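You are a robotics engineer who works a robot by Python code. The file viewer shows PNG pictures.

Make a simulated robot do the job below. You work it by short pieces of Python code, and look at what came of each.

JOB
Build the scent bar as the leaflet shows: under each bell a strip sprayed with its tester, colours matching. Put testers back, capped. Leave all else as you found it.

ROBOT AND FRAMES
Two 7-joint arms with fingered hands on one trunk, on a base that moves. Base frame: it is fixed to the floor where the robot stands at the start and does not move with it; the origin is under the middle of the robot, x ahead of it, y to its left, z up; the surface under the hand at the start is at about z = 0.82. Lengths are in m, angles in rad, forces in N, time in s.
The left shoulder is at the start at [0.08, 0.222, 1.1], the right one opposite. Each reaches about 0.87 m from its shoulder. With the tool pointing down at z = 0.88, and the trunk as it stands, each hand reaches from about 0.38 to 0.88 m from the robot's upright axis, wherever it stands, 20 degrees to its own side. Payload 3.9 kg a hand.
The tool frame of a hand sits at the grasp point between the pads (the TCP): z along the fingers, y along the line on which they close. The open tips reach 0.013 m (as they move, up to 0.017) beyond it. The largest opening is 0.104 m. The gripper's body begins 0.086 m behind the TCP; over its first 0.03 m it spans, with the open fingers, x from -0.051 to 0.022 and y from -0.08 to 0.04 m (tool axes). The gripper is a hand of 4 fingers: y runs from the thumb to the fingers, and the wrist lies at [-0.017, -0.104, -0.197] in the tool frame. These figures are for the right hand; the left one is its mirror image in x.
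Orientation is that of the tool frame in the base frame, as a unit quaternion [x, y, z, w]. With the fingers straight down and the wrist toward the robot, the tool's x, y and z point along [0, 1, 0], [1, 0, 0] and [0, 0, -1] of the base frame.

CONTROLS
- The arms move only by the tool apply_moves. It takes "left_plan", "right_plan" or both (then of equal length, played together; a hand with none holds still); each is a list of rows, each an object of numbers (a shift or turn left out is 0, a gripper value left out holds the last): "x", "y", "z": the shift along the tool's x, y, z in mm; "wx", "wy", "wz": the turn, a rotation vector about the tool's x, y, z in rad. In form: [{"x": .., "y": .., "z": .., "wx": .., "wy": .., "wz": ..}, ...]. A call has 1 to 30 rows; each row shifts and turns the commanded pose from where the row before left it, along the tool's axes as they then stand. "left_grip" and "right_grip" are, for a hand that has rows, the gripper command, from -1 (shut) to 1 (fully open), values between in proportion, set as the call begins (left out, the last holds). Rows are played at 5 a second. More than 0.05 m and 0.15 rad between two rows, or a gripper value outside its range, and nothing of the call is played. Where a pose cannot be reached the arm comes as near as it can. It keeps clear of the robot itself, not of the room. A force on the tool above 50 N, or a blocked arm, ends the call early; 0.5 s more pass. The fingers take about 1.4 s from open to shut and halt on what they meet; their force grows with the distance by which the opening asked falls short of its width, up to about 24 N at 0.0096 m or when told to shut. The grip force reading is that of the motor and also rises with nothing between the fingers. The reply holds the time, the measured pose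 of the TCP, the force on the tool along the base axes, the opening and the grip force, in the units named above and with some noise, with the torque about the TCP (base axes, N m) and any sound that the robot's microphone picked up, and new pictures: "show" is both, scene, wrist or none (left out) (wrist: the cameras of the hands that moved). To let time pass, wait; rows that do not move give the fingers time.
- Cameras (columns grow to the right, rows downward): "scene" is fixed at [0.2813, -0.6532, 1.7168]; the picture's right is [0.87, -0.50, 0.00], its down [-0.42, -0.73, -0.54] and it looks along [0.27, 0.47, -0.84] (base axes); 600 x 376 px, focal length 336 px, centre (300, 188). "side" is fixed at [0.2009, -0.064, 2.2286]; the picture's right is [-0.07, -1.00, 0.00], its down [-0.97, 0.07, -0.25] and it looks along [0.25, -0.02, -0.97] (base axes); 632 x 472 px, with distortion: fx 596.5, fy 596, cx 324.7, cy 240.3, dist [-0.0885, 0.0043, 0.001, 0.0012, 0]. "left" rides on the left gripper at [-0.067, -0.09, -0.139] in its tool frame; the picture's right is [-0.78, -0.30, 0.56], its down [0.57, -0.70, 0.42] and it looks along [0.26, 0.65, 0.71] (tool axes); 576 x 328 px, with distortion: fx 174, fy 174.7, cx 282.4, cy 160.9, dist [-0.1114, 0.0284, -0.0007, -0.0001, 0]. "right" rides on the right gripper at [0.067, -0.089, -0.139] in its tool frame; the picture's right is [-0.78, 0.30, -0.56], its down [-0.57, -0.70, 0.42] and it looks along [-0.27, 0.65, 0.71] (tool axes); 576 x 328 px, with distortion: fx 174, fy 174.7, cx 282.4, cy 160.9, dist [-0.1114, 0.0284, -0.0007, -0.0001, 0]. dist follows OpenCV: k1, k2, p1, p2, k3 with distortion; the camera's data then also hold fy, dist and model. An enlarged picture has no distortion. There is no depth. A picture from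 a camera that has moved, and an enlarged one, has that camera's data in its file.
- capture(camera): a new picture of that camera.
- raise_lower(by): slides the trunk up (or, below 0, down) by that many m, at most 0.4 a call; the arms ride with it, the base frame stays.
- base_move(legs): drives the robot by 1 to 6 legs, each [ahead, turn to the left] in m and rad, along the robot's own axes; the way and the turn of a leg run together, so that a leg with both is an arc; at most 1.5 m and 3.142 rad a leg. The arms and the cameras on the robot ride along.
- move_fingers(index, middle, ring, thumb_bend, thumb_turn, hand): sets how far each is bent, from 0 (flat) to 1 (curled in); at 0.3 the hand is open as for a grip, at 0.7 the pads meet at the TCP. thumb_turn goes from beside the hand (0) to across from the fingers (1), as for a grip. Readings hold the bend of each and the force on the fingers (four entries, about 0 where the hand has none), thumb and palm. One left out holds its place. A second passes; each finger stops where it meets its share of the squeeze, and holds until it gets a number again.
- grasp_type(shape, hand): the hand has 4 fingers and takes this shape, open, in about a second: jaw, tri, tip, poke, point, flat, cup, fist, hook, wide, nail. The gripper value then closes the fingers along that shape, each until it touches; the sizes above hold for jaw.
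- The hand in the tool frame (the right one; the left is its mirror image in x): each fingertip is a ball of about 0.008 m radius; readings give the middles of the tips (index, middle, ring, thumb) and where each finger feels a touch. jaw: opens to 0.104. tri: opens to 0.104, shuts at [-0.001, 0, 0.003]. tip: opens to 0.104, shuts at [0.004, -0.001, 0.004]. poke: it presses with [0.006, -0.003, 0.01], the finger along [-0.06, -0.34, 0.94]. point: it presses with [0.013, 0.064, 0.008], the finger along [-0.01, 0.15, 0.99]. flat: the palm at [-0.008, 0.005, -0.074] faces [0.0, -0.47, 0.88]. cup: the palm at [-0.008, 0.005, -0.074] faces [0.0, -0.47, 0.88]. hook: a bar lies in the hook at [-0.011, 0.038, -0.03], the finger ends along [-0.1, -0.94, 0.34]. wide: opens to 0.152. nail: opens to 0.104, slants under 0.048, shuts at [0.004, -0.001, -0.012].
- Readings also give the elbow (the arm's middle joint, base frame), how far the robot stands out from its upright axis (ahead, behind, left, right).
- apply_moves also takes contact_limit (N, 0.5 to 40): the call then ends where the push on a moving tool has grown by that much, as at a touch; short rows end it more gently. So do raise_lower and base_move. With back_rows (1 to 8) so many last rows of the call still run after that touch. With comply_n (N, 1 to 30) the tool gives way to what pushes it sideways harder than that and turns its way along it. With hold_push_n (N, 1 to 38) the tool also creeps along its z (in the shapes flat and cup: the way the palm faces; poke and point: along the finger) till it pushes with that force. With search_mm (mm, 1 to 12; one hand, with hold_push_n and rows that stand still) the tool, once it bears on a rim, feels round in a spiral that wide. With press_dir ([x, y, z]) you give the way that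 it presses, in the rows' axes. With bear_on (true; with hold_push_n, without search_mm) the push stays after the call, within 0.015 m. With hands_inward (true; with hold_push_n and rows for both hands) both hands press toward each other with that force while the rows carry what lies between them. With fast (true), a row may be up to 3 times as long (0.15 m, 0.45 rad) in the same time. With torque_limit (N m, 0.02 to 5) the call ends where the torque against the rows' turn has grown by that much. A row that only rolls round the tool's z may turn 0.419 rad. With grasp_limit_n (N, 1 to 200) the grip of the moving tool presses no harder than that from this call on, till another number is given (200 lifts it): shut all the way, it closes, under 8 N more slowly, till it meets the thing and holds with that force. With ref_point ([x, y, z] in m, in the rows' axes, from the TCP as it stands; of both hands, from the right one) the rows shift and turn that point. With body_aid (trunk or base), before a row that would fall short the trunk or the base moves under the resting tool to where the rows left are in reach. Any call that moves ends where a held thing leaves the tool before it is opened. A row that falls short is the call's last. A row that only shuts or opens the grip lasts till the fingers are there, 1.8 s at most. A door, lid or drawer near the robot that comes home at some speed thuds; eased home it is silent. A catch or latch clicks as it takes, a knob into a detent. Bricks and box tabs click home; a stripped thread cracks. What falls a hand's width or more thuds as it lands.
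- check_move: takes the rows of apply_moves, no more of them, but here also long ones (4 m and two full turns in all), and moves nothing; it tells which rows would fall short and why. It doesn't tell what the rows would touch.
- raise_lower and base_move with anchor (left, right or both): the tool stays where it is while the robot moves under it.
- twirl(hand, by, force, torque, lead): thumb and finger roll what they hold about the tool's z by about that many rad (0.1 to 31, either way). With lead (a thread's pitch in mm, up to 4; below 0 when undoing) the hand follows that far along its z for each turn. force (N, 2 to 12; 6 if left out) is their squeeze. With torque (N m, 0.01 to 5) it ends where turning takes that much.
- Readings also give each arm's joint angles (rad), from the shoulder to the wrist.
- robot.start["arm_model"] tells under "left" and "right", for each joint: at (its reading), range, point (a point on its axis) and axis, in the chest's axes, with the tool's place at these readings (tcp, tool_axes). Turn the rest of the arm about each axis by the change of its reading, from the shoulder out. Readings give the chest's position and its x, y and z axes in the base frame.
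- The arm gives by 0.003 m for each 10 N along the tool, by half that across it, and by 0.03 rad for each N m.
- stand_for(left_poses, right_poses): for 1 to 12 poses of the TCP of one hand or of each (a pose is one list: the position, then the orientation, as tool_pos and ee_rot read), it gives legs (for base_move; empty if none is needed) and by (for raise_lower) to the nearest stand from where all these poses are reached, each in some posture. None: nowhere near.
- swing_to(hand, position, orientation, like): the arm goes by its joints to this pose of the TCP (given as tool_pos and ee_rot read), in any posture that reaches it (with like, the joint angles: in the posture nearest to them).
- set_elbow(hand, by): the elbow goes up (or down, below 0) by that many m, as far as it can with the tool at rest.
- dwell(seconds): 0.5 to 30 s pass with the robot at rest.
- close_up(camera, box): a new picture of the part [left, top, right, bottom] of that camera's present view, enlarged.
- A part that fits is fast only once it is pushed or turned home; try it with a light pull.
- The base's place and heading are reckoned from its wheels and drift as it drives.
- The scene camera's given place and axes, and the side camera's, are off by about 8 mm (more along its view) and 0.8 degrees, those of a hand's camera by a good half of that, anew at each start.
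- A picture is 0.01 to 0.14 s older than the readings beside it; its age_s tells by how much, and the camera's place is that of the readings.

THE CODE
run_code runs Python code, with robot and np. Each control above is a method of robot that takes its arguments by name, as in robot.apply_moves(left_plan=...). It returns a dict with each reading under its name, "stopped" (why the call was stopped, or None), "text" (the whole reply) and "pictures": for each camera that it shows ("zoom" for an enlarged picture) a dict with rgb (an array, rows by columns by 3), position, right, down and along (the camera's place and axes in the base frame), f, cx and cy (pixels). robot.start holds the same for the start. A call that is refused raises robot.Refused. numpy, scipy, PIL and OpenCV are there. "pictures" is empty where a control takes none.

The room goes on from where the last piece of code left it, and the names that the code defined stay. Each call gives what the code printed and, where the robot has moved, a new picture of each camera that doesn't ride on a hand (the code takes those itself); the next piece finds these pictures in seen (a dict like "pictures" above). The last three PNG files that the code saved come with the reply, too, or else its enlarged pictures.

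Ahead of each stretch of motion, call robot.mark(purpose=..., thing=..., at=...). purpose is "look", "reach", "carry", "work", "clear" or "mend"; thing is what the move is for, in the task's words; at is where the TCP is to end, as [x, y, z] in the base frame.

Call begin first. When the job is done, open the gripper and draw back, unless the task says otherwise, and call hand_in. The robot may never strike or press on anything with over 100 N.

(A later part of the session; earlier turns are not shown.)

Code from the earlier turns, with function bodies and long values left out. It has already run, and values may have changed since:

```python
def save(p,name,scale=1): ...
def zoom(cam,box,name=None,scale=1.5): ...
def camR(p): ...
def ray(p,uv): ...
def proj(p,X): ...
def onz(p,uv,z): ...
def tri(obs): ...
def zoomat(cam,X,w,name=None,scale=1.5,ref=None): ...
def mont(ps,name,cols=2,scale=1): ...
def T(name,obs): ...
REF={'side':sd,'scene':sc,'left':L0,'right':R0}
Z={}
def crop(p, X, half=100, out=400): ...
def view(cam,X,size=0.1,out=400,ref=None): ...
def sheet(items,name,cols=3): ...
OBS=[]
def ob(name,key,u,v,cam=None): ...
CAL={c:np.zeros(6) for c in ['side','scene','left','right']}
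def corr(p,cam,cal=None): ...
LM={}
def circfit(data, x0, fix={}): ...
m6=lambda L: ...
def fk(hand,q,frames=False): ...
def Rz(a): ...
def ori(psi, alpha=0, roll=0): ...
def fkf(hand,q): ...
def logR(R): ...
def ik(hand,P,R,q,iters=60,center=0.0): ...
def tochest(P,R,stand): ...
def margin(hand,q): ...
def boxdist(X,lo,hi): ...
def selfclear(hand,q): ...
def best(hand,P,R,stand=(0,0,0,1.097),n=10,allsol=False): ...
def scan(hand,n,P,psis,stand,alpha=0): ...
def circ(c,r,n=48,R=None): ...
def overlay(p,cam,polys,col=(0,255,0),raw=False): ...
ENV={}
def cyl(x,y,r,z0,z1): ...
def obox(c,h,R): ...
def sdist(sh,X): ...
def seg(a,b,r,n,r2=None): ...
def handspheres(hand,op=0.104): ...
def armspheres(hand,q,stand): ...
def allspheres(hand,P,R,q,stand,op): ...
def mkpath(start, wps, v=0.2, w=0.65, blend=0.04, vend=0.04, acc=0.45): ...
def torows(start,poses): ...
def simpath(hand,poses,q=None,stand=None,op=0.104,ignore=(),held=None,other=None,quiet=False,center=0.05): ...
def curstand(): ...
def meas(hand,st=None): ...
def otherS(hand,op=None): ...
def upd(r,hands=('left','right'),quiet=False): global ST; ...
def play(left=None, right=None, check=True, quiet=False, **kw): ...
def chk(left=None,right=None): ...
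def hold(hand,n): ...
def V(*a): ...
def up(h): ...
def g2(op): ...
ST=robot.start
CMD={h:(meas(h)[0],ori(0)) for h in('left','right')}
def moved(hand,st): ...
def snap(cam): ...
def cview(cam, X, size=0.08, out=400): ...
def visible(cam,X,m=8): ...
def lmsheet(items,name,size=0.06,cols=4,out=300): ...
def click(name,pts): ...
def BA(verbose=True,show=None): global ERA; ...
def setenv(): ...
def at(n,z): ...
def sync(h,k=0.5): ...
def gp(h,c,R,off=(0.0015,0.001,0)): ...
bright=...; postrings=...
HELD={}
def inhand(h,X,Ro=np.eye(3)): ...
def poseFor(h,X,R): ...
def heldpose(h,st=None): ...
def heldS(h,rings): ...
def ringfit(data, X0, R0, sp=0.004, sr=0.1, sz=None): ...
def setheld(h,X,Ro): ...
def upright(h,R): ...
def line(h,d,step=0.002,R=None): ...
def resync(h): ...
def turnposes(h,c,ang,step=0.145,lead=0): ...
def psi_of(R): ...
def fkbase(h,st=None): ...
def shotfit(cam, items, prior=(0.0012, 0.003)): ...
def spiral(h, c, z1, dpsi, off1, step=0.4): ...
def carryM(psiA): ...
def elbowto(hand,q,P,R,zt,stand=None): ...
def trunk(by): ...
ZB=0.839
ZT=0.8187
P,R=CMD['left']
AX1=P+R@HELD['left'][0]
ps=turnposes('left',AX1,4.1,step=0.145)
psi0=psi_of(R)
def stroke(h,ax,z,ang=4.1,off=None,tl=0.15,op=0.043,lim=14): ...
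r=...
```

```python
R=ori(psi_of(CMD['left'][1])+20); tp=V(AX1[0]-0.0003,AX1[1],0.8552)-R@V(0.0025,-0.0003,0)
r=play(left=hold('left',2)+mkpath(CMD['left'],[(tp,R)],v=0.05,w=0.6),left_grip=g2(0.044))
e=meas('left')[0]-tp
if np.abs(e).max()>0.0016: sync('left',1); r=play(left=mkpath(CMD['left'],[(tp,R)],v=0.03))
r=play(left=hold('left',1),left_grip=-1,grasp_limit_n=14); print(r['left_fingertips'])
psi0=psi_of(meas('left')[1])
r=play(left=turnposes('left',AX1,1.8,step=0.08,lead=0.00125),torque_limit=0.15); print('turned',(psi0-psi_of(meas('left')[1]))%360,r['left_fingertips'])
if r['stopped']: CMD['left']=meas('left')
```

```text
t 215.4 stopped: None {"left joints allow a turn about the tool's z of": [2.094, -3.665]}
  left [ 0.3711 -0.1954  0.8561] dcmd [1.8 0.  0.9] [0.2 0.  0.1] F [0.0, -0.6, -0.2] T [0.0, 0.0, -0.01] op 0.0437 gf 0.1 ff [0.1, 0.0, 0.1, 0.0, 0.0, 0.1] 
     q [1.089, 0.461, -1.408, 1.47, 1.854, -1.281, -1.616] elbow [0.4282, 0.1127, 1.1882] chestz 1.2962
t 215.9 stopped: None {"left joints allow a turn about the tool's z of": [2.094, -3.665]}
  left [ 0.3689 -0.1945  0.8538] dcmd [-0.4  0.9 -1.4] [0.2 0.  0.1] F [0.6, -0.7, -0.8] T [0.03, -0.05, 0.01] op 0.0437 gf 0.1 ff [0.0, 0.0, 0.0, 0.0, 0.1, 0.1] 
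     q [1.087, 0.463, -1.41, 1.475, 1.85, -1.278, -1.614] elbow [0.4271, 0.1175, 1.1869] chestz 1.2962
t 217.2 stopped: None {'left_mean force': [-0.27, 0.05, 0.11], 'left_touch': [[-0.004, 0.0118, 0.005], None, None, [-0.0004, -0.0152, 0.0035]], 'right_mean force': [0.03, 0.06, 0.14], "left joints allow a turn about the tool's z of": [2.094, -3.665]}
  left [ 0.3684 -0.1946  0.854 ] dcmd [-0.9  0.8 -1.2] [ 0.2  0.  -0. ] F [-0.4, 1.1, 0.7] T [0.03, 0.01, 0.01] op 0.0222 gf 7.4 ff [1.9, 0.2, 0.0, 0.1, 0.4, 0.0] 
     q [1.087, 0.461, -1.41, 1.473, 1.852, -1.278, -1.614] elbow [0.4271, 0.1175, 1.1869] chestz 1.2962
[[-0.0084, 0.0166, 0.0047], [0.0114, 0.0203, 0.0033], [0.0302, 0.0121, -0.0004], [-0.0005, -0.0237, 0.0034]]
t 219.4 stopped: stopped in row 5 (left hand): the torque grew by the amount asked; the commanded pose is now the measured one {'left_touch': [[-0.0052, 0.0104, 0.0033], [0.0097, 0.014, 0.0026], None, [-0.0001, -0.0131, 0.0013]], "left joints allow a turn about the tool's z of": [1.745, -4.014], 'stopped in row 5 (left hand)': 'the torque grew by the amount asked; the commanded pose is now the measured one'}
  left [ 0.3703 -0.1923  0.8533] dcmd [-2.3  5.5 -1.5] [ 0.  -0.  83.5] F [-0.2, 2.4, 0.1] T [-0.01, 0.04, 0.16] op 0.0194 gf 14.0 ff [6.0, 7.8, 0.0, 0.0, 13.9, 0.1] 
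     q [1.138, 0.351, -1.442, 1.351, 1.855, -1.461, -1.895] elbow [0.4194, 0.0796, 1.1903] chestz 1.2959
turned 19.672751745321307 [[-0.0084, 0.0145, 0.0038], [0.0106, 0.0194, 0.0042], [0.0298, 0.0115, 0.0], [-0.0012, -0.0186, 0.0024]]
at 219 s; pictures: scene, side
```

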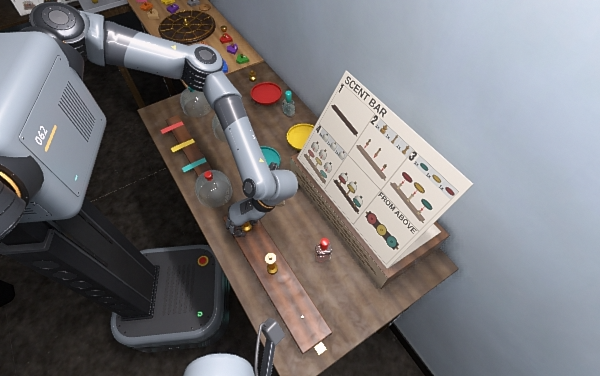

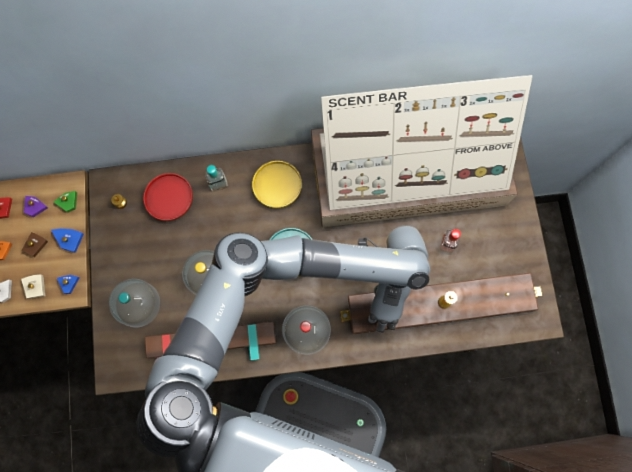

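```python
ENV['postM']=cyl(*LM['pin1'][:2],0.015,ZB,ZB+0.067); ENV['postS']=cyl(*LM['postS'][:2],0.015,ZT,ZT+0.042)
for n in 'RYT':
    p=LM['knob'+n]; ENV['bell'+n]=cyl(p[0],p[1],0.055,ZT,ZT+0.075); ENV['knob'+n]=cyl(p[0],p[1],0.012,ZT,p[2])
    p=LM['cap'+n]; ENV['bot'+n]=cyl(p[0],p[1],0.025,ZT,ZT+0.063); ENV['cap'+n]=cyl(p[0],p[1],0.0105,ZT,p[2])
P,R=CMD['left']; print(psi_of(R),LM['postS'])
for psiS in [-50,-20]:
    hv=at('postS',LM['postS'][2]+0.03)
    ps=mkpath(CMD['left'],[(P+up(0.11),R),(V(0.52,0.08,0.99),ori(-115)),(hv+up(0.07),ori(psiS)),(hv,ori(psiS))],v=0.24,w=0.72,blend=0.06)
    q,_=simpath('left',ps,op=0.05,center=0,ignore=['postM','board'])
    g=(at('postS',ZT+0.0155),ori(psiS)); q,_=simpath('left',mkpath(ps[-1],[g]),q=q,op=0.05,center=0,ignore=['postS','table'])
    for psi3 in [-80,-65]:
        top=(at('pin3',0.966),ori(psi3))
        ps2=mkpath(g,[(g[0]+up(0.14),g[1]),(V(0.54,-0.08,0.985),ori(-75)),top],v=0.24,blend=0.07)
        q2,_=simpath('left',ps2,q=q,op=0.03,center=0,ignore=['postS','table'],held=(np.array([[0,0,0.003]]),np.array([0.017])),other=otherS('left'))
        st=curstand(); st=(st[0],st[1],st[2],st[3]-0.09)
        q3,_=simpath('left',[(at('pin3',z),ori(psi3)) for z in(0.876,0.865,0.856)],q=q2,stand=st,op=0.03,center=0,ignore=['board','table'])
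```

```text
163.32718493995063 [0.672  0.4226 0.8598]
left rows 24 ikerr 0.000 margin 0.10 self 0.101 dq 0.16 elbowz 1.20 [(24, 'postS', 23, 'hand')] q [ 0.61  1.49 -1.23  0.88  2.76 -0.87 -1.49]
left rows 4 ikerr 0.000 margin 0.10 self 0.182 dq 0.09 elbowz 1.22 [(26, 'dishR', 3, 'hand'), (29, 'table2', 3, 'hand')] q [ 0.58  1.27 -1.19  0.6   2.75 -0.93 -1.59]
left rows 26 ikerr 0.000 margin 0.09 self 0.052 dq 0.22 elbowz 1.21 [] q [ 1.36 -0.12 -1.39  0.91  1.06 -0.76  0.45]
left rows 3 ikerr 0.000 margin 0.24 self 0.048 dq 0.03 elbowz 1.12 [] q [ 1.33 -0.16 -1.42  0.85  1.06 -0.73  0.43]
left rows 26 ikerr 0.000 margin 0.09 self 0.049 dq 0.22 elbowz 1.20 [] q [ 1.32 -0.15 -1.4   0.93  0.82 -0.87  0.83]
left rows 3 ikerr 0.000 margin 0.22 self 0.044 dq 0.03 elbowz 1.11 [] q [ 1.3  -0.18 -1.42  0.88  0.81 -0.83  0.83]
left rows 28 ikerr 0.000 margin 0.31 self 0.101 dq 0.13 elbowz 1.20 [(24, 'postS', 27, 'hand')] q [ 0.59  1.68 -1.33  1.33  2.54 -0.31 -0.77]
left rows 4 ikerr 0.000 margin 0.26 self 0.194 dq 0.06 elbowz 1.27 [] q [ 0.49  1.51 -1.25  1.15  2.61 -0.31 -0.91]
left rows 26 ikerr 0.000 margin 0.27 self 0.052 dq 0.20 elbowz 1.21 [] q [ 1.35 -0.13 -1.38  0.91  1.05 -0.77  0.44]
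left rows 3 ikerr 0.000 margin 0.24 self 0.047 dq 0.03 elbowz 1.12 [] q [ 1.32 -0.16 -1.4   0.85  1.05 -0.73  0.42]
left rows 26 ikerr 0.000 margin 0.24 self 0.048 dq 0.20 elbowz 1.20 [] q [ 1.31 -0.16 -1.38  0.93  0.8  -0.88  0.82]
left rows 3 ikerr 0.000 margin 0.21 self 0.044 dq 0.03 elbowz 1.11 [] q [ 1.29 -0.19 -1.4   0.87  0.79 -0.84  0.82]
at 219 s; pictures: none, as the robot has not moved
```

```python
robot.mark(purpose='clear',thing='middle post',at=(CMD['left'][0]+up(0.1)).tolist())
r=play(left=hold('left',3),left_grip=g2(0.052),quiet=True)
P,R=CMD['left']; psiS=-28; hv=at('postS',LM['postS'][2]+0.028)
ps=mkpath(CMD['left'],[(P+up(0.11),R),(V(0.52,0.08,0.99),ori(-115)),(hv+up(0.07),ori(psiS)),(hv,ori(psiS))],v=0.24,w=0.72,blend=0.06)
simpath('left',ps,op=0.05,center=0,ignore=['postM','board'])
robot.mark(purpose='reach',thing='short post',at=at('postS',ZT+0.015).tolist())
r=play(left=ps)
snap('left'); LM['topM']=at('pin1',ZB+0.067); snap('scene'); snap('side')
lmsheet([(n,'left') for n in ['postS','capT','knobY','knobT','tcorner']]+[('topM','scene'),('topM','side')],'b.png')
```

```text
left rows 27 ikerr 0.000 margin 0.14 self 0.101 dq 0.13 elbowz 1.20 [(22, 'postS', 26, 'hand')] q [ 0.59  1.63 -1.31  1.2   2.72 -0.46 -1.08]
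t 227.3 stopped: None {"left joints allow a turn about the tool's z of": [0.698, -0.175]}
  left [0.673  0.42   0.8876] dcmd [ 1.  -2.6 -0.2] [ 0.1  0.3 -0.3] F [-0.4, 0.5, 0.0] T [0.05, -0.02, -0.02] op 0.0503 gf 0.0 ff [0.0, 0.0, 0.1, 0.1, 0.1, 0.0] 
     q [0.515, 1.632, -1.203, 1.218, 2.635, -0.459, -1.019] elbow [0.3276, 0.4111, 1.3027] chestz 1.2961
at 227 s; pictures: scene, side, b.png
```

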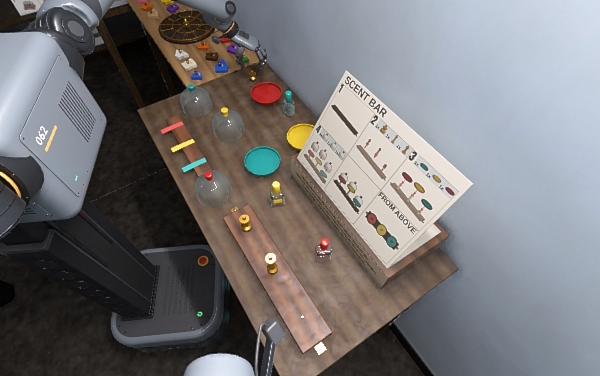

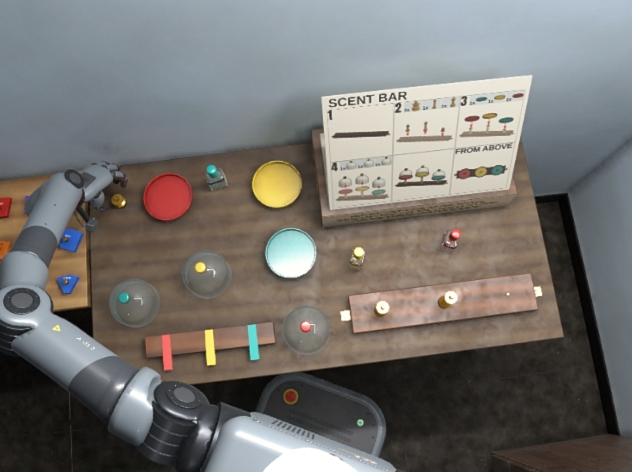

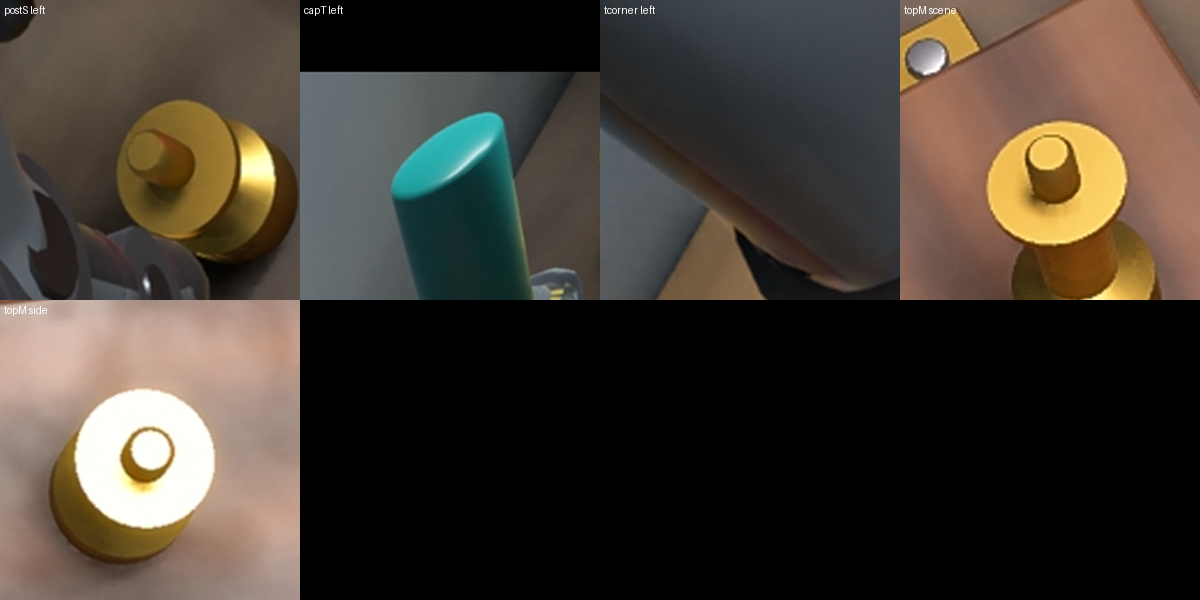

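```python
click('b.png',[(145,150),(446,154),(1048,152),(151,449)])
BA(show=['postS','topM','topL','pin3','capT'])
sync('left',0.8); R=ori(psiS)
gl=gp('left',at('postS',ZT+0.0152),R,(0.0025,-0.0003,0))
r=play(left=mkpath(CMD['left'],[(gl+up(0.03),R),(gl,R)],v=0.08,blend=0.01))
r=play(left=hold('left',2),left_grip=-1,grasp_limit_n=14); r=play(left=hold('left',1),left_grip=-1) if r['left_gripper_force']<8 else r; print(r['left_fingertips'])
snap('left'); PS=at('postS',ZT); v1=bright(cview('left',PS+up(0.02),0.07,600),0.6)
mont([overlay(v1,'left',postrings(PS,0.042))],'a.png',1)
```

```text
side [-3.   5.9  8.9] [-0.18 -0.3  -0.96] +- [2.3 3.4 1.3]
scene [  6.8   0.6 -11.2] [ 0.63 -0.16 -0.92] +- [1.7 1.5 1.2]
left [-0.9 -1.  -5.2] [ 0.28 -0.02 -0.  ] +- [0.7 0.6 0.9]
right [ -2.5   6.3 -10. ] [0.02 0.14 0.06] +- [0.6 0.6 0.7]
postS [0.6722 0.4229 0.8598] +- [0.8 0.7 1.1]
topM [ 0.3691 -0.1982  0.906 ] +- [0.5 0.5 1.3]
topL [ 0.379  -0.3479  0.9309] +- [0.5 0.5 0.9]
pin3 [ 0.3889 -0.4975  0.8489] +- [0.4 0.5 0.9]
capT [0.7091 0.1777 0.9182] +- [0.6 0.6 0.8]
era [ 0.0003 -0.0008  0.0134] rms mm 0.32 bad [('bLb', 'scene', 1.0), ('tabLb', 'scene', 0.9), ('bRa', 'right', 1.2)] shots [0.0008 0.0006 0.0007 0.0003 0.001  0.0005]
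t 228.4 stopped: None {"left joints allow a turn about the tool's z of": [0.524, -0.175]}
  left [0.6714 0.42   0.8346] dcmd [ 0.1 -0.5  0.7] [-0.1 -0.1  0.1] F [0.0, -0.2, 0.1] T [0.01, 0.0, -0.01] op 0.0503 gf 0.0 ff [0.0, 0.0, 0.1, 0.0, 0.0, 0.0] 
     q [0.339, 1.449, -0.977, 1.068, 2.517, -0.461, -1.044] elbow [0.3287, 0.4073, 1.2519] chestz 1.2986
t 230.3 stopped: None {'left_mean force': [0.02, -0.21, 0.33], 'left_touch': [[-0.0076, 0.0116, 0.0039], [0.0077, 0.0121, 0.0034], None, [0.0008, -0.0157, 0.0044]], 'right_mean force': [-0.01, 0.15, 0.04], "left joints allow a turn about the tool's z of": [0.524, -0.175]}
  left [0.6705 0.4194 0.8337] dcmd [-0.8 -1.1 -0.2] [-0.1 -0.1  0.2] F [-0.2, -0.8, 1.0] T [0.03, 0.02, -0.03] op 0.0201 gf 9.8 ff [4.6, 3.5, 0.0, 0.0, 9.0, 0.0] 
     q [0.339, 1.45, -0.979, 1.072, 2.517, -0.459, -1.042] elbow [0.3271, 0.4072, 1.2533] chestz 1.2978
[[-0.0085, 0.0152, 0.0033], [0.0118, 0.0159, 0.0039], [0.0299, 0.0122, -0.0004], [0.0009, -0.0212, 0.0024]]
at 230 s; pictures: scene, side, a.png
```

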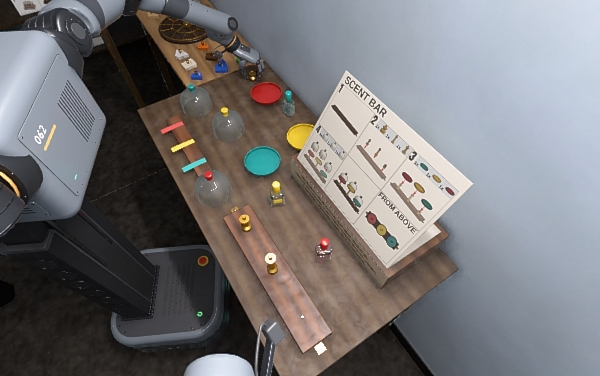

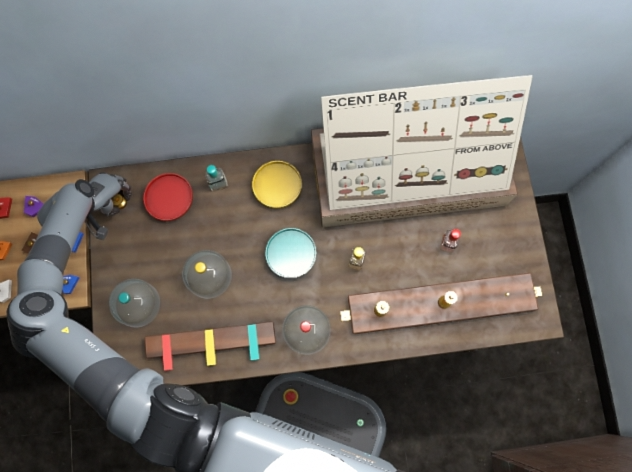

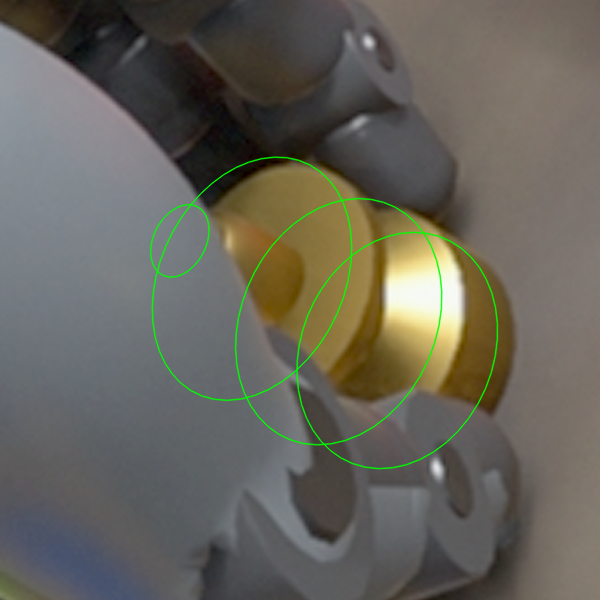

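```python
P,R=CMD['left']; HELD['left']=(V(0.002,-0.001,0.0155),R.T); ENV.pop('postS')
R3=ori(-75); top=poseFor('left',at('pin3',LM['pin3'][2]+0.012+0.09),R3)
ps=mkpath(CMD['left'],[(P+up(0.14),R),(V(0.54,-0.08,0.99),ori(-72)),(V(0.43,-0.40,0.99),R3),top],v=0.24,blend=0.07)
simpath('left',ps,op=0.03,center=0,ignore=['table'],held=heldS('left',[(0.003,0.015)]),other=otherS('left'))
robot.mark(purpose='carry',thing='short post to the right stud',at=(top[0]-up(0.11)).tolist())
r=play(left=ps)
if r and not r['stopped']:
    r=trunk(-0.09)
    snap('left'); snap('scene'); X,Ro=heldpose('left'); print(X-LM['pin3'],r['left_fingertips'])
    v1=bright(cview('left',X+up(0.016),0.06,600),0.6); v3=bright(cview('scene',X+up(0.015),0.08,600),0.7)
    mont([overlay(v1,'left',postrings(X,0.042,Ro)+[circ(LM['pin3'],0.003)]),overlay(v3,'scene',postrings(X,0.042,Ro)+[circ(LM['pin3'],0.003)])],'a.png',2)
    lmsheet([(n,'left') for n in ['topL','capR','screwR','tabRa','tabRb','bRb','bRa']],'b.png')
```

```text
left rows 26 ikerr 0.000 margin 0.24 self 0.045 dq 0.23 elbowz 1.18 [] q [ 1.26 -0.16 -1.27  0.91  0.85 -0.85  0.53]
t 236.2 stopped: None {'left_touch': [[-0.006, 0.0114, 0.0031], [0.009, 0.0127, 0.0033], None, [0.0014, -0.0154, 0.0019]], "left joints allow a turn about the tool's z of": [0.349, -0.349]}
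  left [ 0.3886 -0.5001  0.9663] dcmd [ 1.4 -1.1 -0.1] [-0.3 -0.2  0.2] F [-0.5, -0.6, -1.5] T [-0.03, 0.01, 0.01] op 0.0194 gf 13.9 ff [6.5, 6.9, 0.0, 0.1, 12.3, 0.0] 
     q [1.316, -0.141, -1.361, 0.923, 0.92, -0.812, 0.585] elbow [0.3419, -0.0474, 1.2149] chestz 1.2976
t 237.9 stopped: None {'left_touch': [[-0.0055, 0.0098, 0.0033], [0.009, 0.0123, 0.0034], None, [0.0017, -0.015, 0.0016]]}
  left [ 0.3891 -0.5006  0.8764] dcmd [ 1.9 -1.6  0. ] [-0.3 -0.2  0.3] F [-0.3, 0.2, -1.6] T [-0.03, -0.03, -0.02] op 0.0194 gf 14.1 ff [6.5, 6.9, 0.1, 0.1, 12.3, 0.0] 
     q [1.326, -0.136, -1.379, 0.927, 0.934, -0.801, 0.595] elbow [0.3423, -0.0484, 1.1274] chestz 1.2088
  right [ 0.2867 -0.7006  1.0529] dcmd [-3.3 -0.6  2.9] [-0.1 -0.3 -0.1] F [-0.5, -0.2, 0.4] T [0.02, -0.02, 0.02] op 0.0553 gf 0.1 ff [0.0, 0.1, 0.1, 0.0, 0.0, 0.1] 
     q [1.731, 1.908, -1.869, 1.607, -1.719, 0.927, -2.365] elbow [-0.0971, -0.4982, 1.3101] chestz 1.2088
[ 0.0019 -0.0017  0.012 ] [[-0.0085, 0.0153, 0.0036], [0.0118, 0.0159, 0.0039], [0.0299, 0.0107, 0.0004], [0.0003, -0.0207, 0.0035]]
at 238 s; pictures: scene, side, a.png, b.png
```

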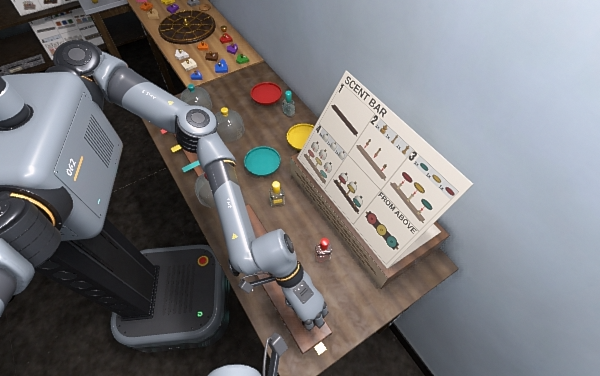

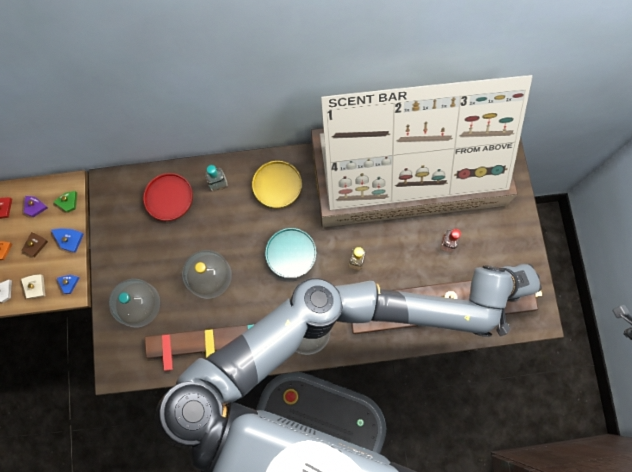

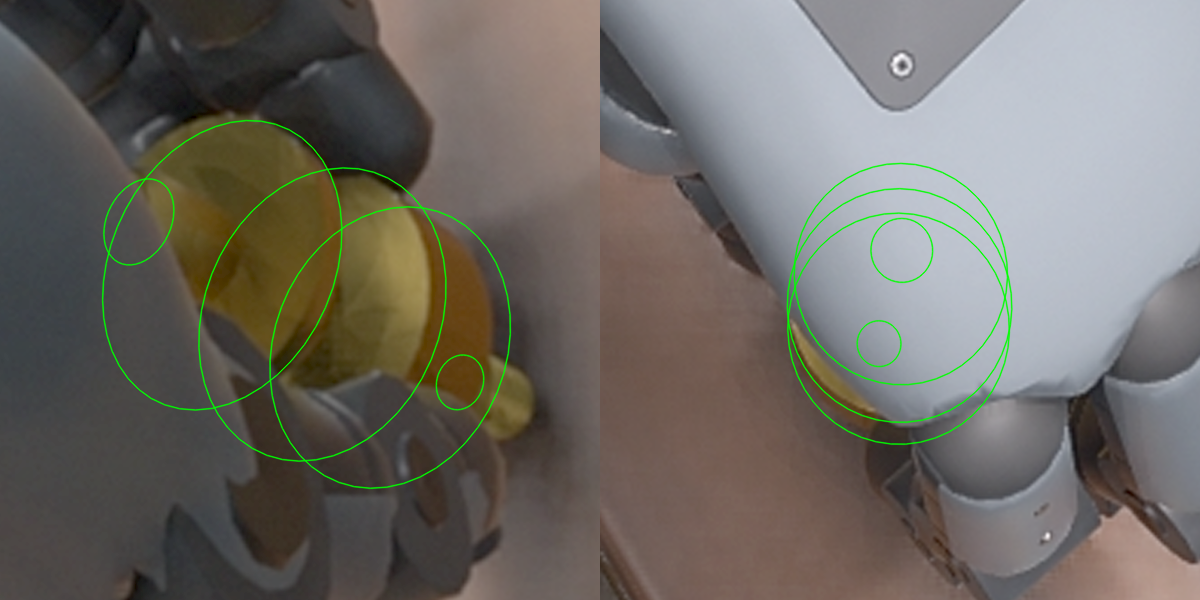

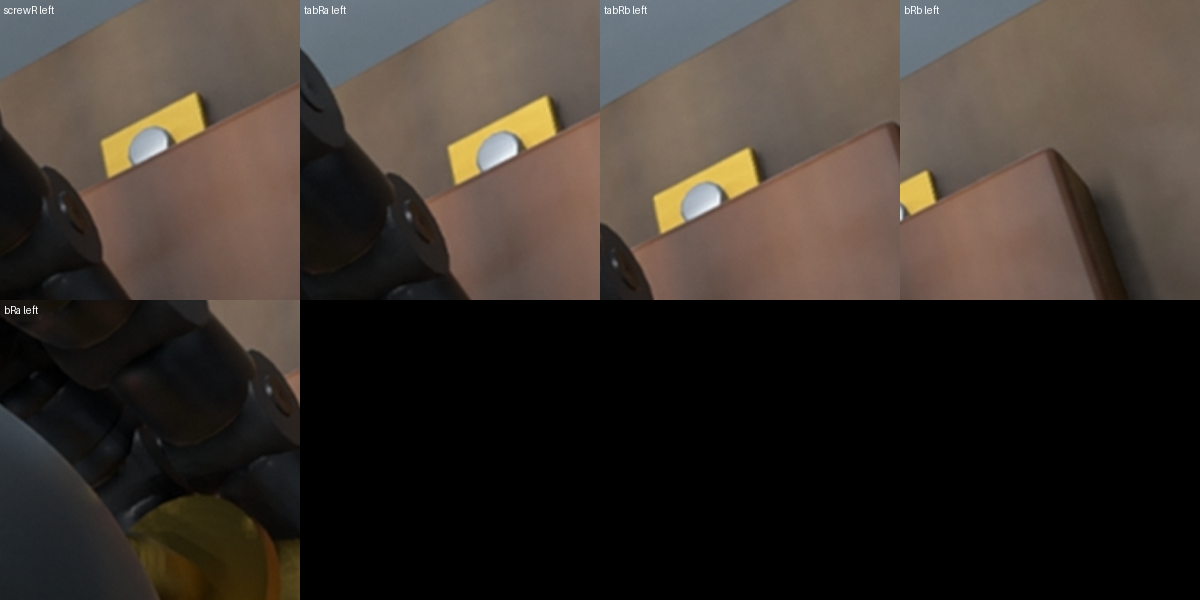

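```python
click('b.png',[(150,147),(448,146),(750,148)])
sid=REF['left']['sid']; cal=shotfit('left',[(LM[o[0]],o[2],o[3]) for o in OBS if o[1]=='left' and o[2].get('sid')==sid])
old=CAL['left'].copy(); CAL['left']=cal
data=[(v1,'left',.013,.015,[(431,290),(418,225),(385,185),(345,174),(420,355)]),(v1,'left',0,.015,[(492,325),(480,265),(486,375)]),
      (v1,'left',.030,.014,[(228,114),(285,135),(320,190),(325,260),(298,330),(160,140)]),
      (v3,'scene',.013,.015,[(205,352),(240,395)]),(v3,'scene',0,.015,[(200,370),(235,412)])]
Xq,Rq=ringfit(data,X,Ro,sz=0.002,sr=0.05); print(Xq-LM['pin3'])
mont([overlay(v1,'left',postrings(Xq,0.042,Rq)+[circ(at('pin3',ZB),0.004)]),overlay(v3,'scene',postrings(Xq,0.042,Rq))],'a.png',2)
CAL['left']=old
P,R=meas('left'); print('in hand',R.T@(Xq-P),R.T@Rq[:,2])
```

```text
shot [0.1 0.4 0. ] [-0.04  0.01 -0.01] rms 0.14
shift mm [0.7 1.  2.2] +- [0.  0.3 0.3] axis lean deg [-1.   0.3] +- [0.7 0.4] rms mm 0.27
[ 0.0026 -0.0007  0.0142]
in hand [ 0.003  -0.0018  0.0133] [-0.0147 -0.0035 -0.9999]
at 238 s; pictures: a.png
```

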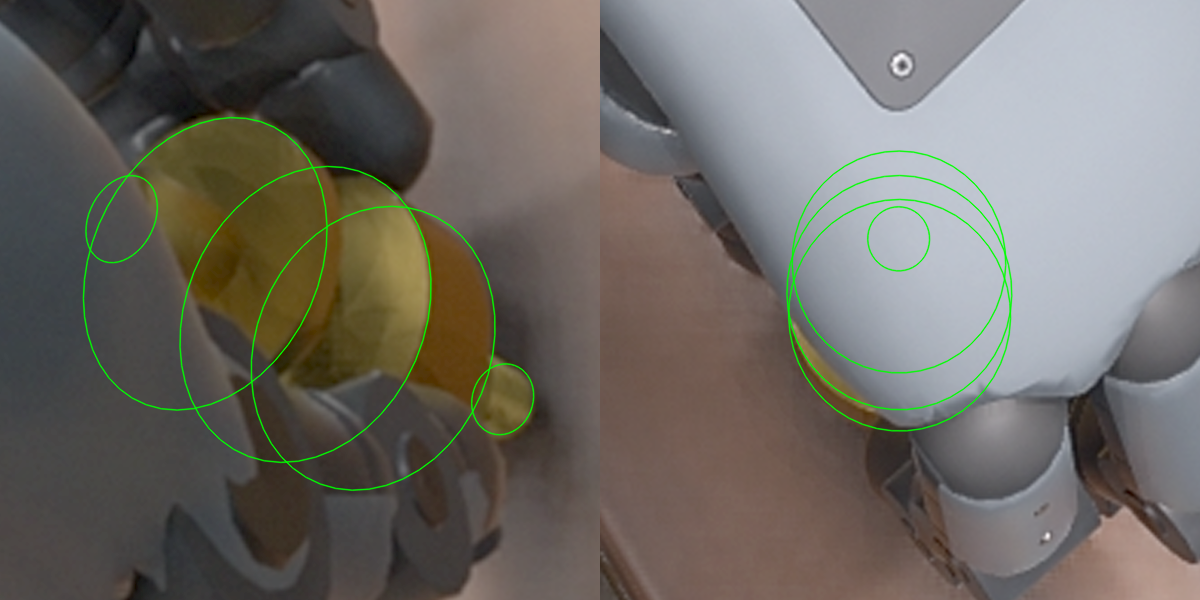

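```python
Xq=Xq+V(-0.0001,-0.0003,-0.0005); setheld('left',Xq,Rq); sync('left',0.7)
d=LM['pin3']-Xq; P,R=CMD['left']
ps=[(P+V(d[0]*.6,d[1]*.6,-0.003),R),(P+V(d[0],d[1],-0.007),R)]+[(P+V(d[0],d[1],-0.007-0.002*k),R) for k in range(1,9)]
r=play(left=ps,contact_limit=5)
if r['stopped']: CMD['left']=(V(*CMD['left'][0][:2],meas('left')[0][2]),CMD['left'][1])
print('held',heldpose('left')[0]-LM['pin3'])
```

```text
t 240.8 stopped: stopped in row 10 (left hand): the force on the tool changed by as much as was asked; the commanded pose now lies on the row's line, as far along as the tool got {'left_touch': [[-0.0054, 0.01, 0.0028], [0.0092, 0.0131, 0.002], None, [0.0009, -0.0155, 0.002]], "left joints allow a turn about the tool's z of": [0.175, -0.349], 'stopped in row 10 (left hand)': "the force on the tool changed by as much as was asked; the commanded pose now lies on the row's line, as far along as the tool got"}
  left [ 0.3855 -0.4997  0.857 ] dcmd [-0.5 -0.6  3.6] [-0.2  0.   0.2] F [2.1, -0.2, 0.9] T [0.0, -0.01, 0.0] op 0.0198 gf 14.2 ff [7.1, 7.5, 0.0, 0.1, 12.3, 0.1] 
     q [1.447, -0.14, -1.639, 0.899, 1.122, -0.639, 0.712] elbow [0.3421, -0.0526, 1.1539] chestz 1.2113
held [-0.0011 -0.0001 -0.0057]
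at 241 s; pictures: scene, side
```

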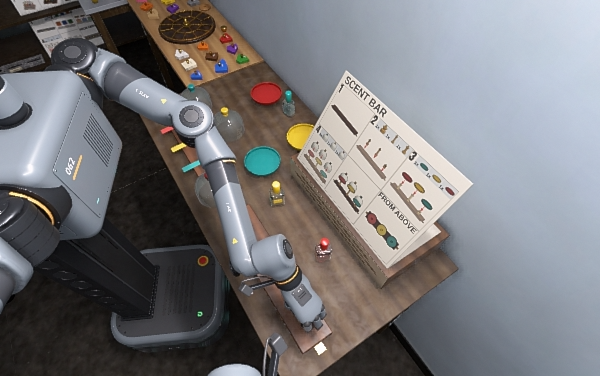

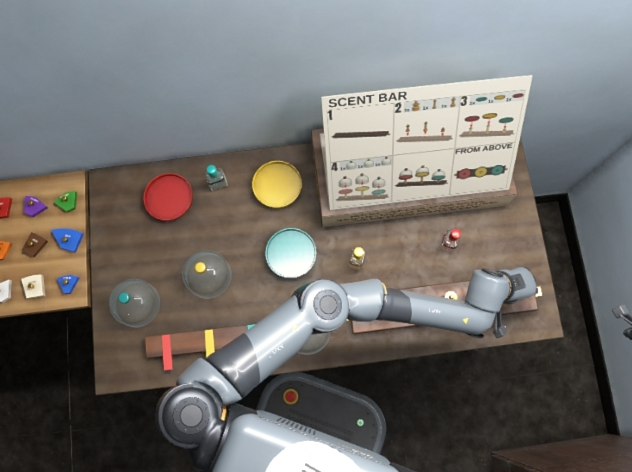

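```python
ENV['postS']=cyl(*LM['pin3'][:2],0.015,ZB,ZB+0.046)
snap('side'); snap('scene')
DISH={'R':V(0.675,0.297,ZT),'Y':V(0.692,0.03,ZT),'T':V(0.518,0.003,ZT)}
def dishrings(X,Ro=np.eye(3)): return [circ(np.array(X)+Ro@up(0.026),0.06,R=Ro)]
ims=[]
for n in 'RYT':
    for c in('side','scene'):
        v=cview(c,DISH[n]+up(0.026),0.15,500); Z['d',n,c]=v; ims.append(overlay(v,c,dishrings(DISH[n])))
mont([ims[i] for i in(0,2,4,1,3,5)],'a.png',3)
def sim2(pl,pr,opl=0.05,opr=0.05,stand=None):
    n=max(len(pl),len(pr)); pl=pl+[pl[-1]]*(n-len(pl)); pr=pr+[pr[-1]]*(n-len(pr)); stand=stand or curstand()
    q={h:np.array(ST[h+'_joint angles']) for h in('left','right')}; w=(9,0)
    for k in range(n):
        S={}
        for h,p,op in(('left',pl,opl),('right',pr,opr)):
            q[h],_=ik(h,*tochest(*p[k],stand),q[h],12,0); S[h]=allspheres(h,*p[k],q[h],stand,op)
        d=(np.linalg.norm(S['left'][0][:,None]-S['right'][0][None],axis=2)-S['left'][1][:,None]-S['right'][1][None]).min()
        if d<w[0]: w=(d,k)
    print('arms apart %.3f at row %d'%w)
P,R=CMD['left']; hvR=(DISH['R']+up(0.11),ori(-38))
pl=mkpath(CMD['left'],[(P+V(0.005,0.012,0.125),R),(V(0.56,-0.1,1.0),ori(-65)),(hvR[0]+up(0.06),hvR[1]),hvR],v=0.24,blend=0.06)
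simpath('left',pl,op=0.05,center=0,ignore=['postS','board'])
sync('right',0.8)
R=ori(-45); tp=at('pin3',ZB+0.003+0.0155)-R@V(-0.0025,0.0003,0)
pr=hold('right',7)+mkpath(CMD['right'],[(tp+up(0.11),R),(tp+up(0.045),R)],v=0.2)
q,_=simpath('right',pr,op=0.05,center=0,ignore=['postS','board']); sim2(pl,pr)
q,_=simpath('right',[(tp,ori(a)) for a in np.arange(-45,-335,-8)],q=q,op=0.03,center=0,ignore=['postS','board','table'])
q,_=simpath('right',[(tp,ori(a)) for a in np.arange(-333,-40,8)],q=q,op=0.05,center=0,ignore=['postS','board','table'])
```

```text
left rows 24 ikerr 0.000 margin 0.29 self 0.057 dq 0.18 elbowz 1.16 [(25, 'leaflet', 12, 'hand')] q [ 1.23  1.89 -1.71  1.74  2.16 -0.47 -0.5 ]
right rows 17 ikerr 0.000 margin 0.60 self 0.172 dq 0.09 elbowz 1.30 [] q [ 1.58  1.44 -1.91  1.87 -2.17  0.85 -1.66]
arms apart 0.147 at row 2
right rows 37 ikerr 0.000 margin 0.16 self 0.141 dq 0.17 elbowz 1.15 [] q [ 0.76  1.4  -1.23  1.48 -0.93  0.62  2.05]
right rows 37 ikerr 0.000 margin 0.16 self 0.141 dq 0.17 elbowz 1.15 [] q [ 1.48  1.36 -1.9   1.82 -2.28  0.82 -1.56]
at 241 s; pictures: a.png
```

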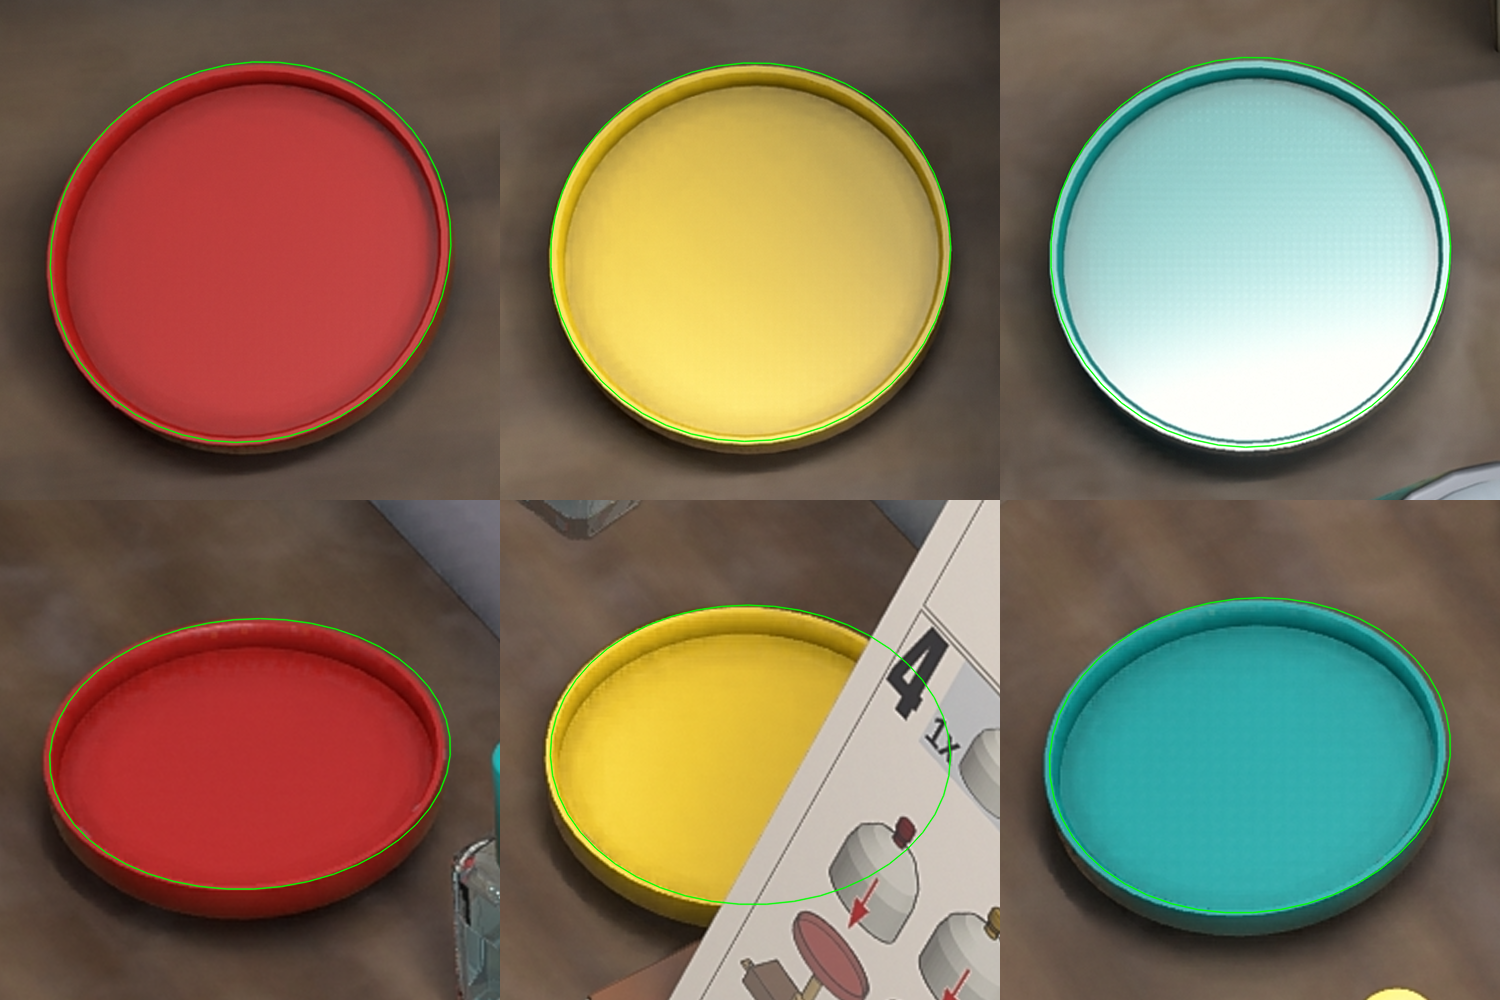

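```python
DISH={'R':V(0.6738,0.2978,ZT),'Y':V(0.691,0.0302,ZT),'T':V(0.5166,0.0033,ZT)}
for n in 'RYT': ENV['dish'+n]=cyl(*DISH[n][:2],0.06,ZT,ZT+0.026)
robot.mark(purpose='clear',thing='short post',at=(CMD['left'][0]+up(0.1)).tolist())
r=play(left=hold('left',3),left_grip=g2(0.05),quiet=True)
P,R=CMD['left']; hvR=(DISH['R']+up(0.11),ori(-38))
pl=mkpath(CMD['left'],[(P+V(0.005,0.012,0.125),R),(V(0.52,-0.08,1.0),ori(-65)),(hvR[0]+up(0.06),hvR[1]),hvR],v=0.24,blend=0.06)
simpath('left',pl,op=0.05,center=0,ignore=['postS','board'])
robot.mark(purpose='reach',thing='short post (right hand); red dish (left hand)',at=tp.tolist())
r=play(left=pl,right=pr)
snap('right'); v1=bright(cview('right',at('pin3',ZB+0.02),0.07,600),0.6)
mont([overlay(v1,'right',postrings(at('pin3',ZB+0.00375),0.042))],'a.png',1)
```

```text
left rows 24 ikerr 0.000 margin 0.15 self 0.057 dq 0.19 elbowz 1.16 [] q [ 1.27  1.89 -1.75  1.74  2.17 -0.46 -0.51]
t 248.0 stopped: None {"left joints allow a turn about the tool's z of": [2.618, 0.0], "right joints allow a turn about the tool's z of": [5.411, -0.524]}
  left [0.6711 0.2997 0.9288] dcmd [-2.7  1.9  0.1] [ 0.2 -0.1 -0.2] F [0.1, 0.5, -0.3] T [0.01, -0.05, -0.02] op 0.0495 gf 0.2 ff [0.0, 0.0, 0.0, 0.1, 0.0, 0.0] 
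     q [1.215, 1.901, -1.691, 1.754, 2.155, -0.463, -0.494] elbow [0.296, 0.4171, 1.2973] chestz 1.2111
  right [ 0.3898 -0.4943  0.9019] dcmd [-0.7  1.2 -0.6] [-0.3  0.1 -0.2] F [0.5, 0.6, 0.0] T [0.0, -0.03, -0.02] op 0.0553 gf 0.0 ff [0.0, 0.0, 0.1, 0.0, 0.1, 0.1] 
     q [1.576, 1.44, -1.901, 1.88, -2.18, 0.86, -1.656] elbow [0.036, -0.5138, 1.2952] chestz 1.2111
at 248 s; pictures: scene, side, a.png
```

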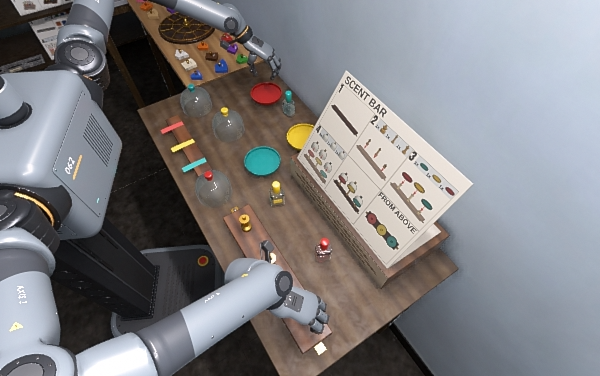

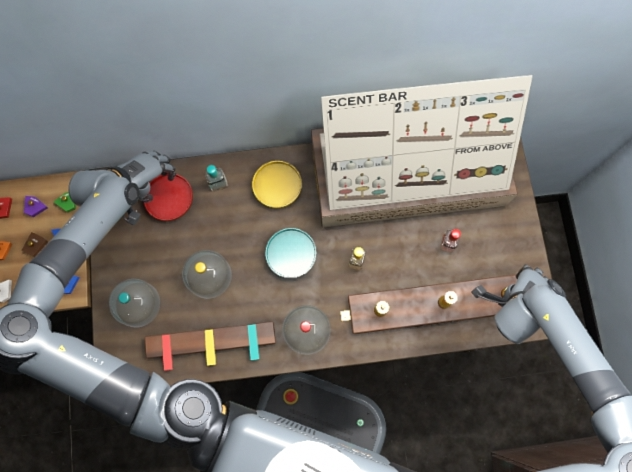

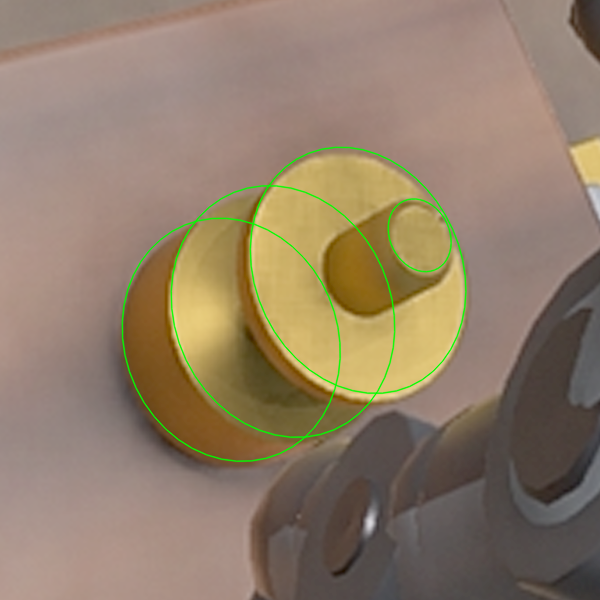

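```python
sync('right',0.6); AX3=LM['pin3']+V(-0.0002,0.0003,0)
R=ori(-45); tp=V(AX3[0],AX3[1],0.8555)-R@V(-0.0025,0.0003,0)
r=play(right=mkpath(CMD['right'],[(tp,R)],v=0.08),right_grip=g2(0.046))
r=play(right=hold('right',1),right_grip=-1,grasp_limit_n=14); print(r['right_fingertips'])
robot.mark(purpose='work',thing='screw the short post onto its stud',at=tp.tolist())
psi0=psi_of(meas('right')[1])
r=play(right=turnposes('right',AX3,5.0,step=0.145,lead=0.0025),torque_limit=0.15); print('turned',(psi0-psi_of(meas('right')[1]))%360,r['right_fingertips'])
if r['stopped']: CMD['right']=meas('right')
```

```text
t 249.2 stopped: None {"right joints allow a turn about the tool's z of": [5.411, -0.524]}
  right [ 0.389  -0.496   0.8555] dcmd [-1.3 -0.8  0. ] [-0.1  0.1 -0.2] F [0.6, 0.5, -0.5] T [-0.01, 0.0, -0.02] op 0.0458 gf 0.1 ff [0.0, 0.0, 0.0, 0.0, 0.0, 0.0] 
     q [1.48, 1.351, -1.901, 1.817, -2.283, 0.819, -1.553] elbow [0.0569, -0.5179, 1.2757] chestz 1.2111
t 250.8 stopped: None {'left_mean force': [0.15, -0.16, 0.02], 'right_mean force': [0.61, -0.38, 0.09], 'right_touch': [[0.0059, 0.013, 0.0041], [-0.0093, 0.0146, 0.0043], None, [-0.001, -0.013, 0.0013]], "right joints allow a turn about the tool's z of": [5.411, -0.524]}
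  right [ 0.3906 -0.4953  0.8555] dcmd [ 0.3 -0.1  0. ] [-0.4 -0.  -0.2] F [2.8, -0.7, -0.2] T [-0.04, -0.03, 0.0] op 0.021 gf 14.5 ff [8.1, 5.2, 0.1, 0.1, 11.9, 0.0] 
     q [1.48, 1.351, -1.901, 1.817, -2.286, 0.819, -1.552] elbow [0.0565, -0.515, 1.2757] chestz 1.2111
[[0.0082, 0.0173, 0.0037], [-0.0106, 0.0187, 0.0042], [-0.0298, 0.0112, 0.0007], [0.0003, -0.0192, 0.0018]]
t 258.6 stopped: None {'right_touch': [[0.0046, 0.0116, 0.0041], [-0.0098, 0.0127, 0.0038], None, [-0.0003, -0.0137, 0.001]], "right joints allow a turn about the tool's z of": [0.349, -5.411]}
  right [ 0.3873 -0.4949  0.8535] dcmd [ 0.   0.2 -0. ] [ 0.2 -0.1 -0.1] F [2.6, 1.7, 1.2] T [0.03, -0.07, 0.07] op 0.0196 gf 14.2 ff [8.8, 6.0, 0.0, 0.0, 11.8, 0.1] 
     q [0.754, 1.403, -1.229, 1.482, -0.895, 0.632, 2.005] elbow [-0.0094, -0.525, 1.186] chestz 1.2083
turned 286.36692697119605 [[0.0087, 0.0168, 0.0042], [-0.0114, 0.0197, 0.0035], [-0.0298, 0.0112, 0.0007], [0.0006, -0.019, 0.003]]
at 259 s; pictures: scene, side
```

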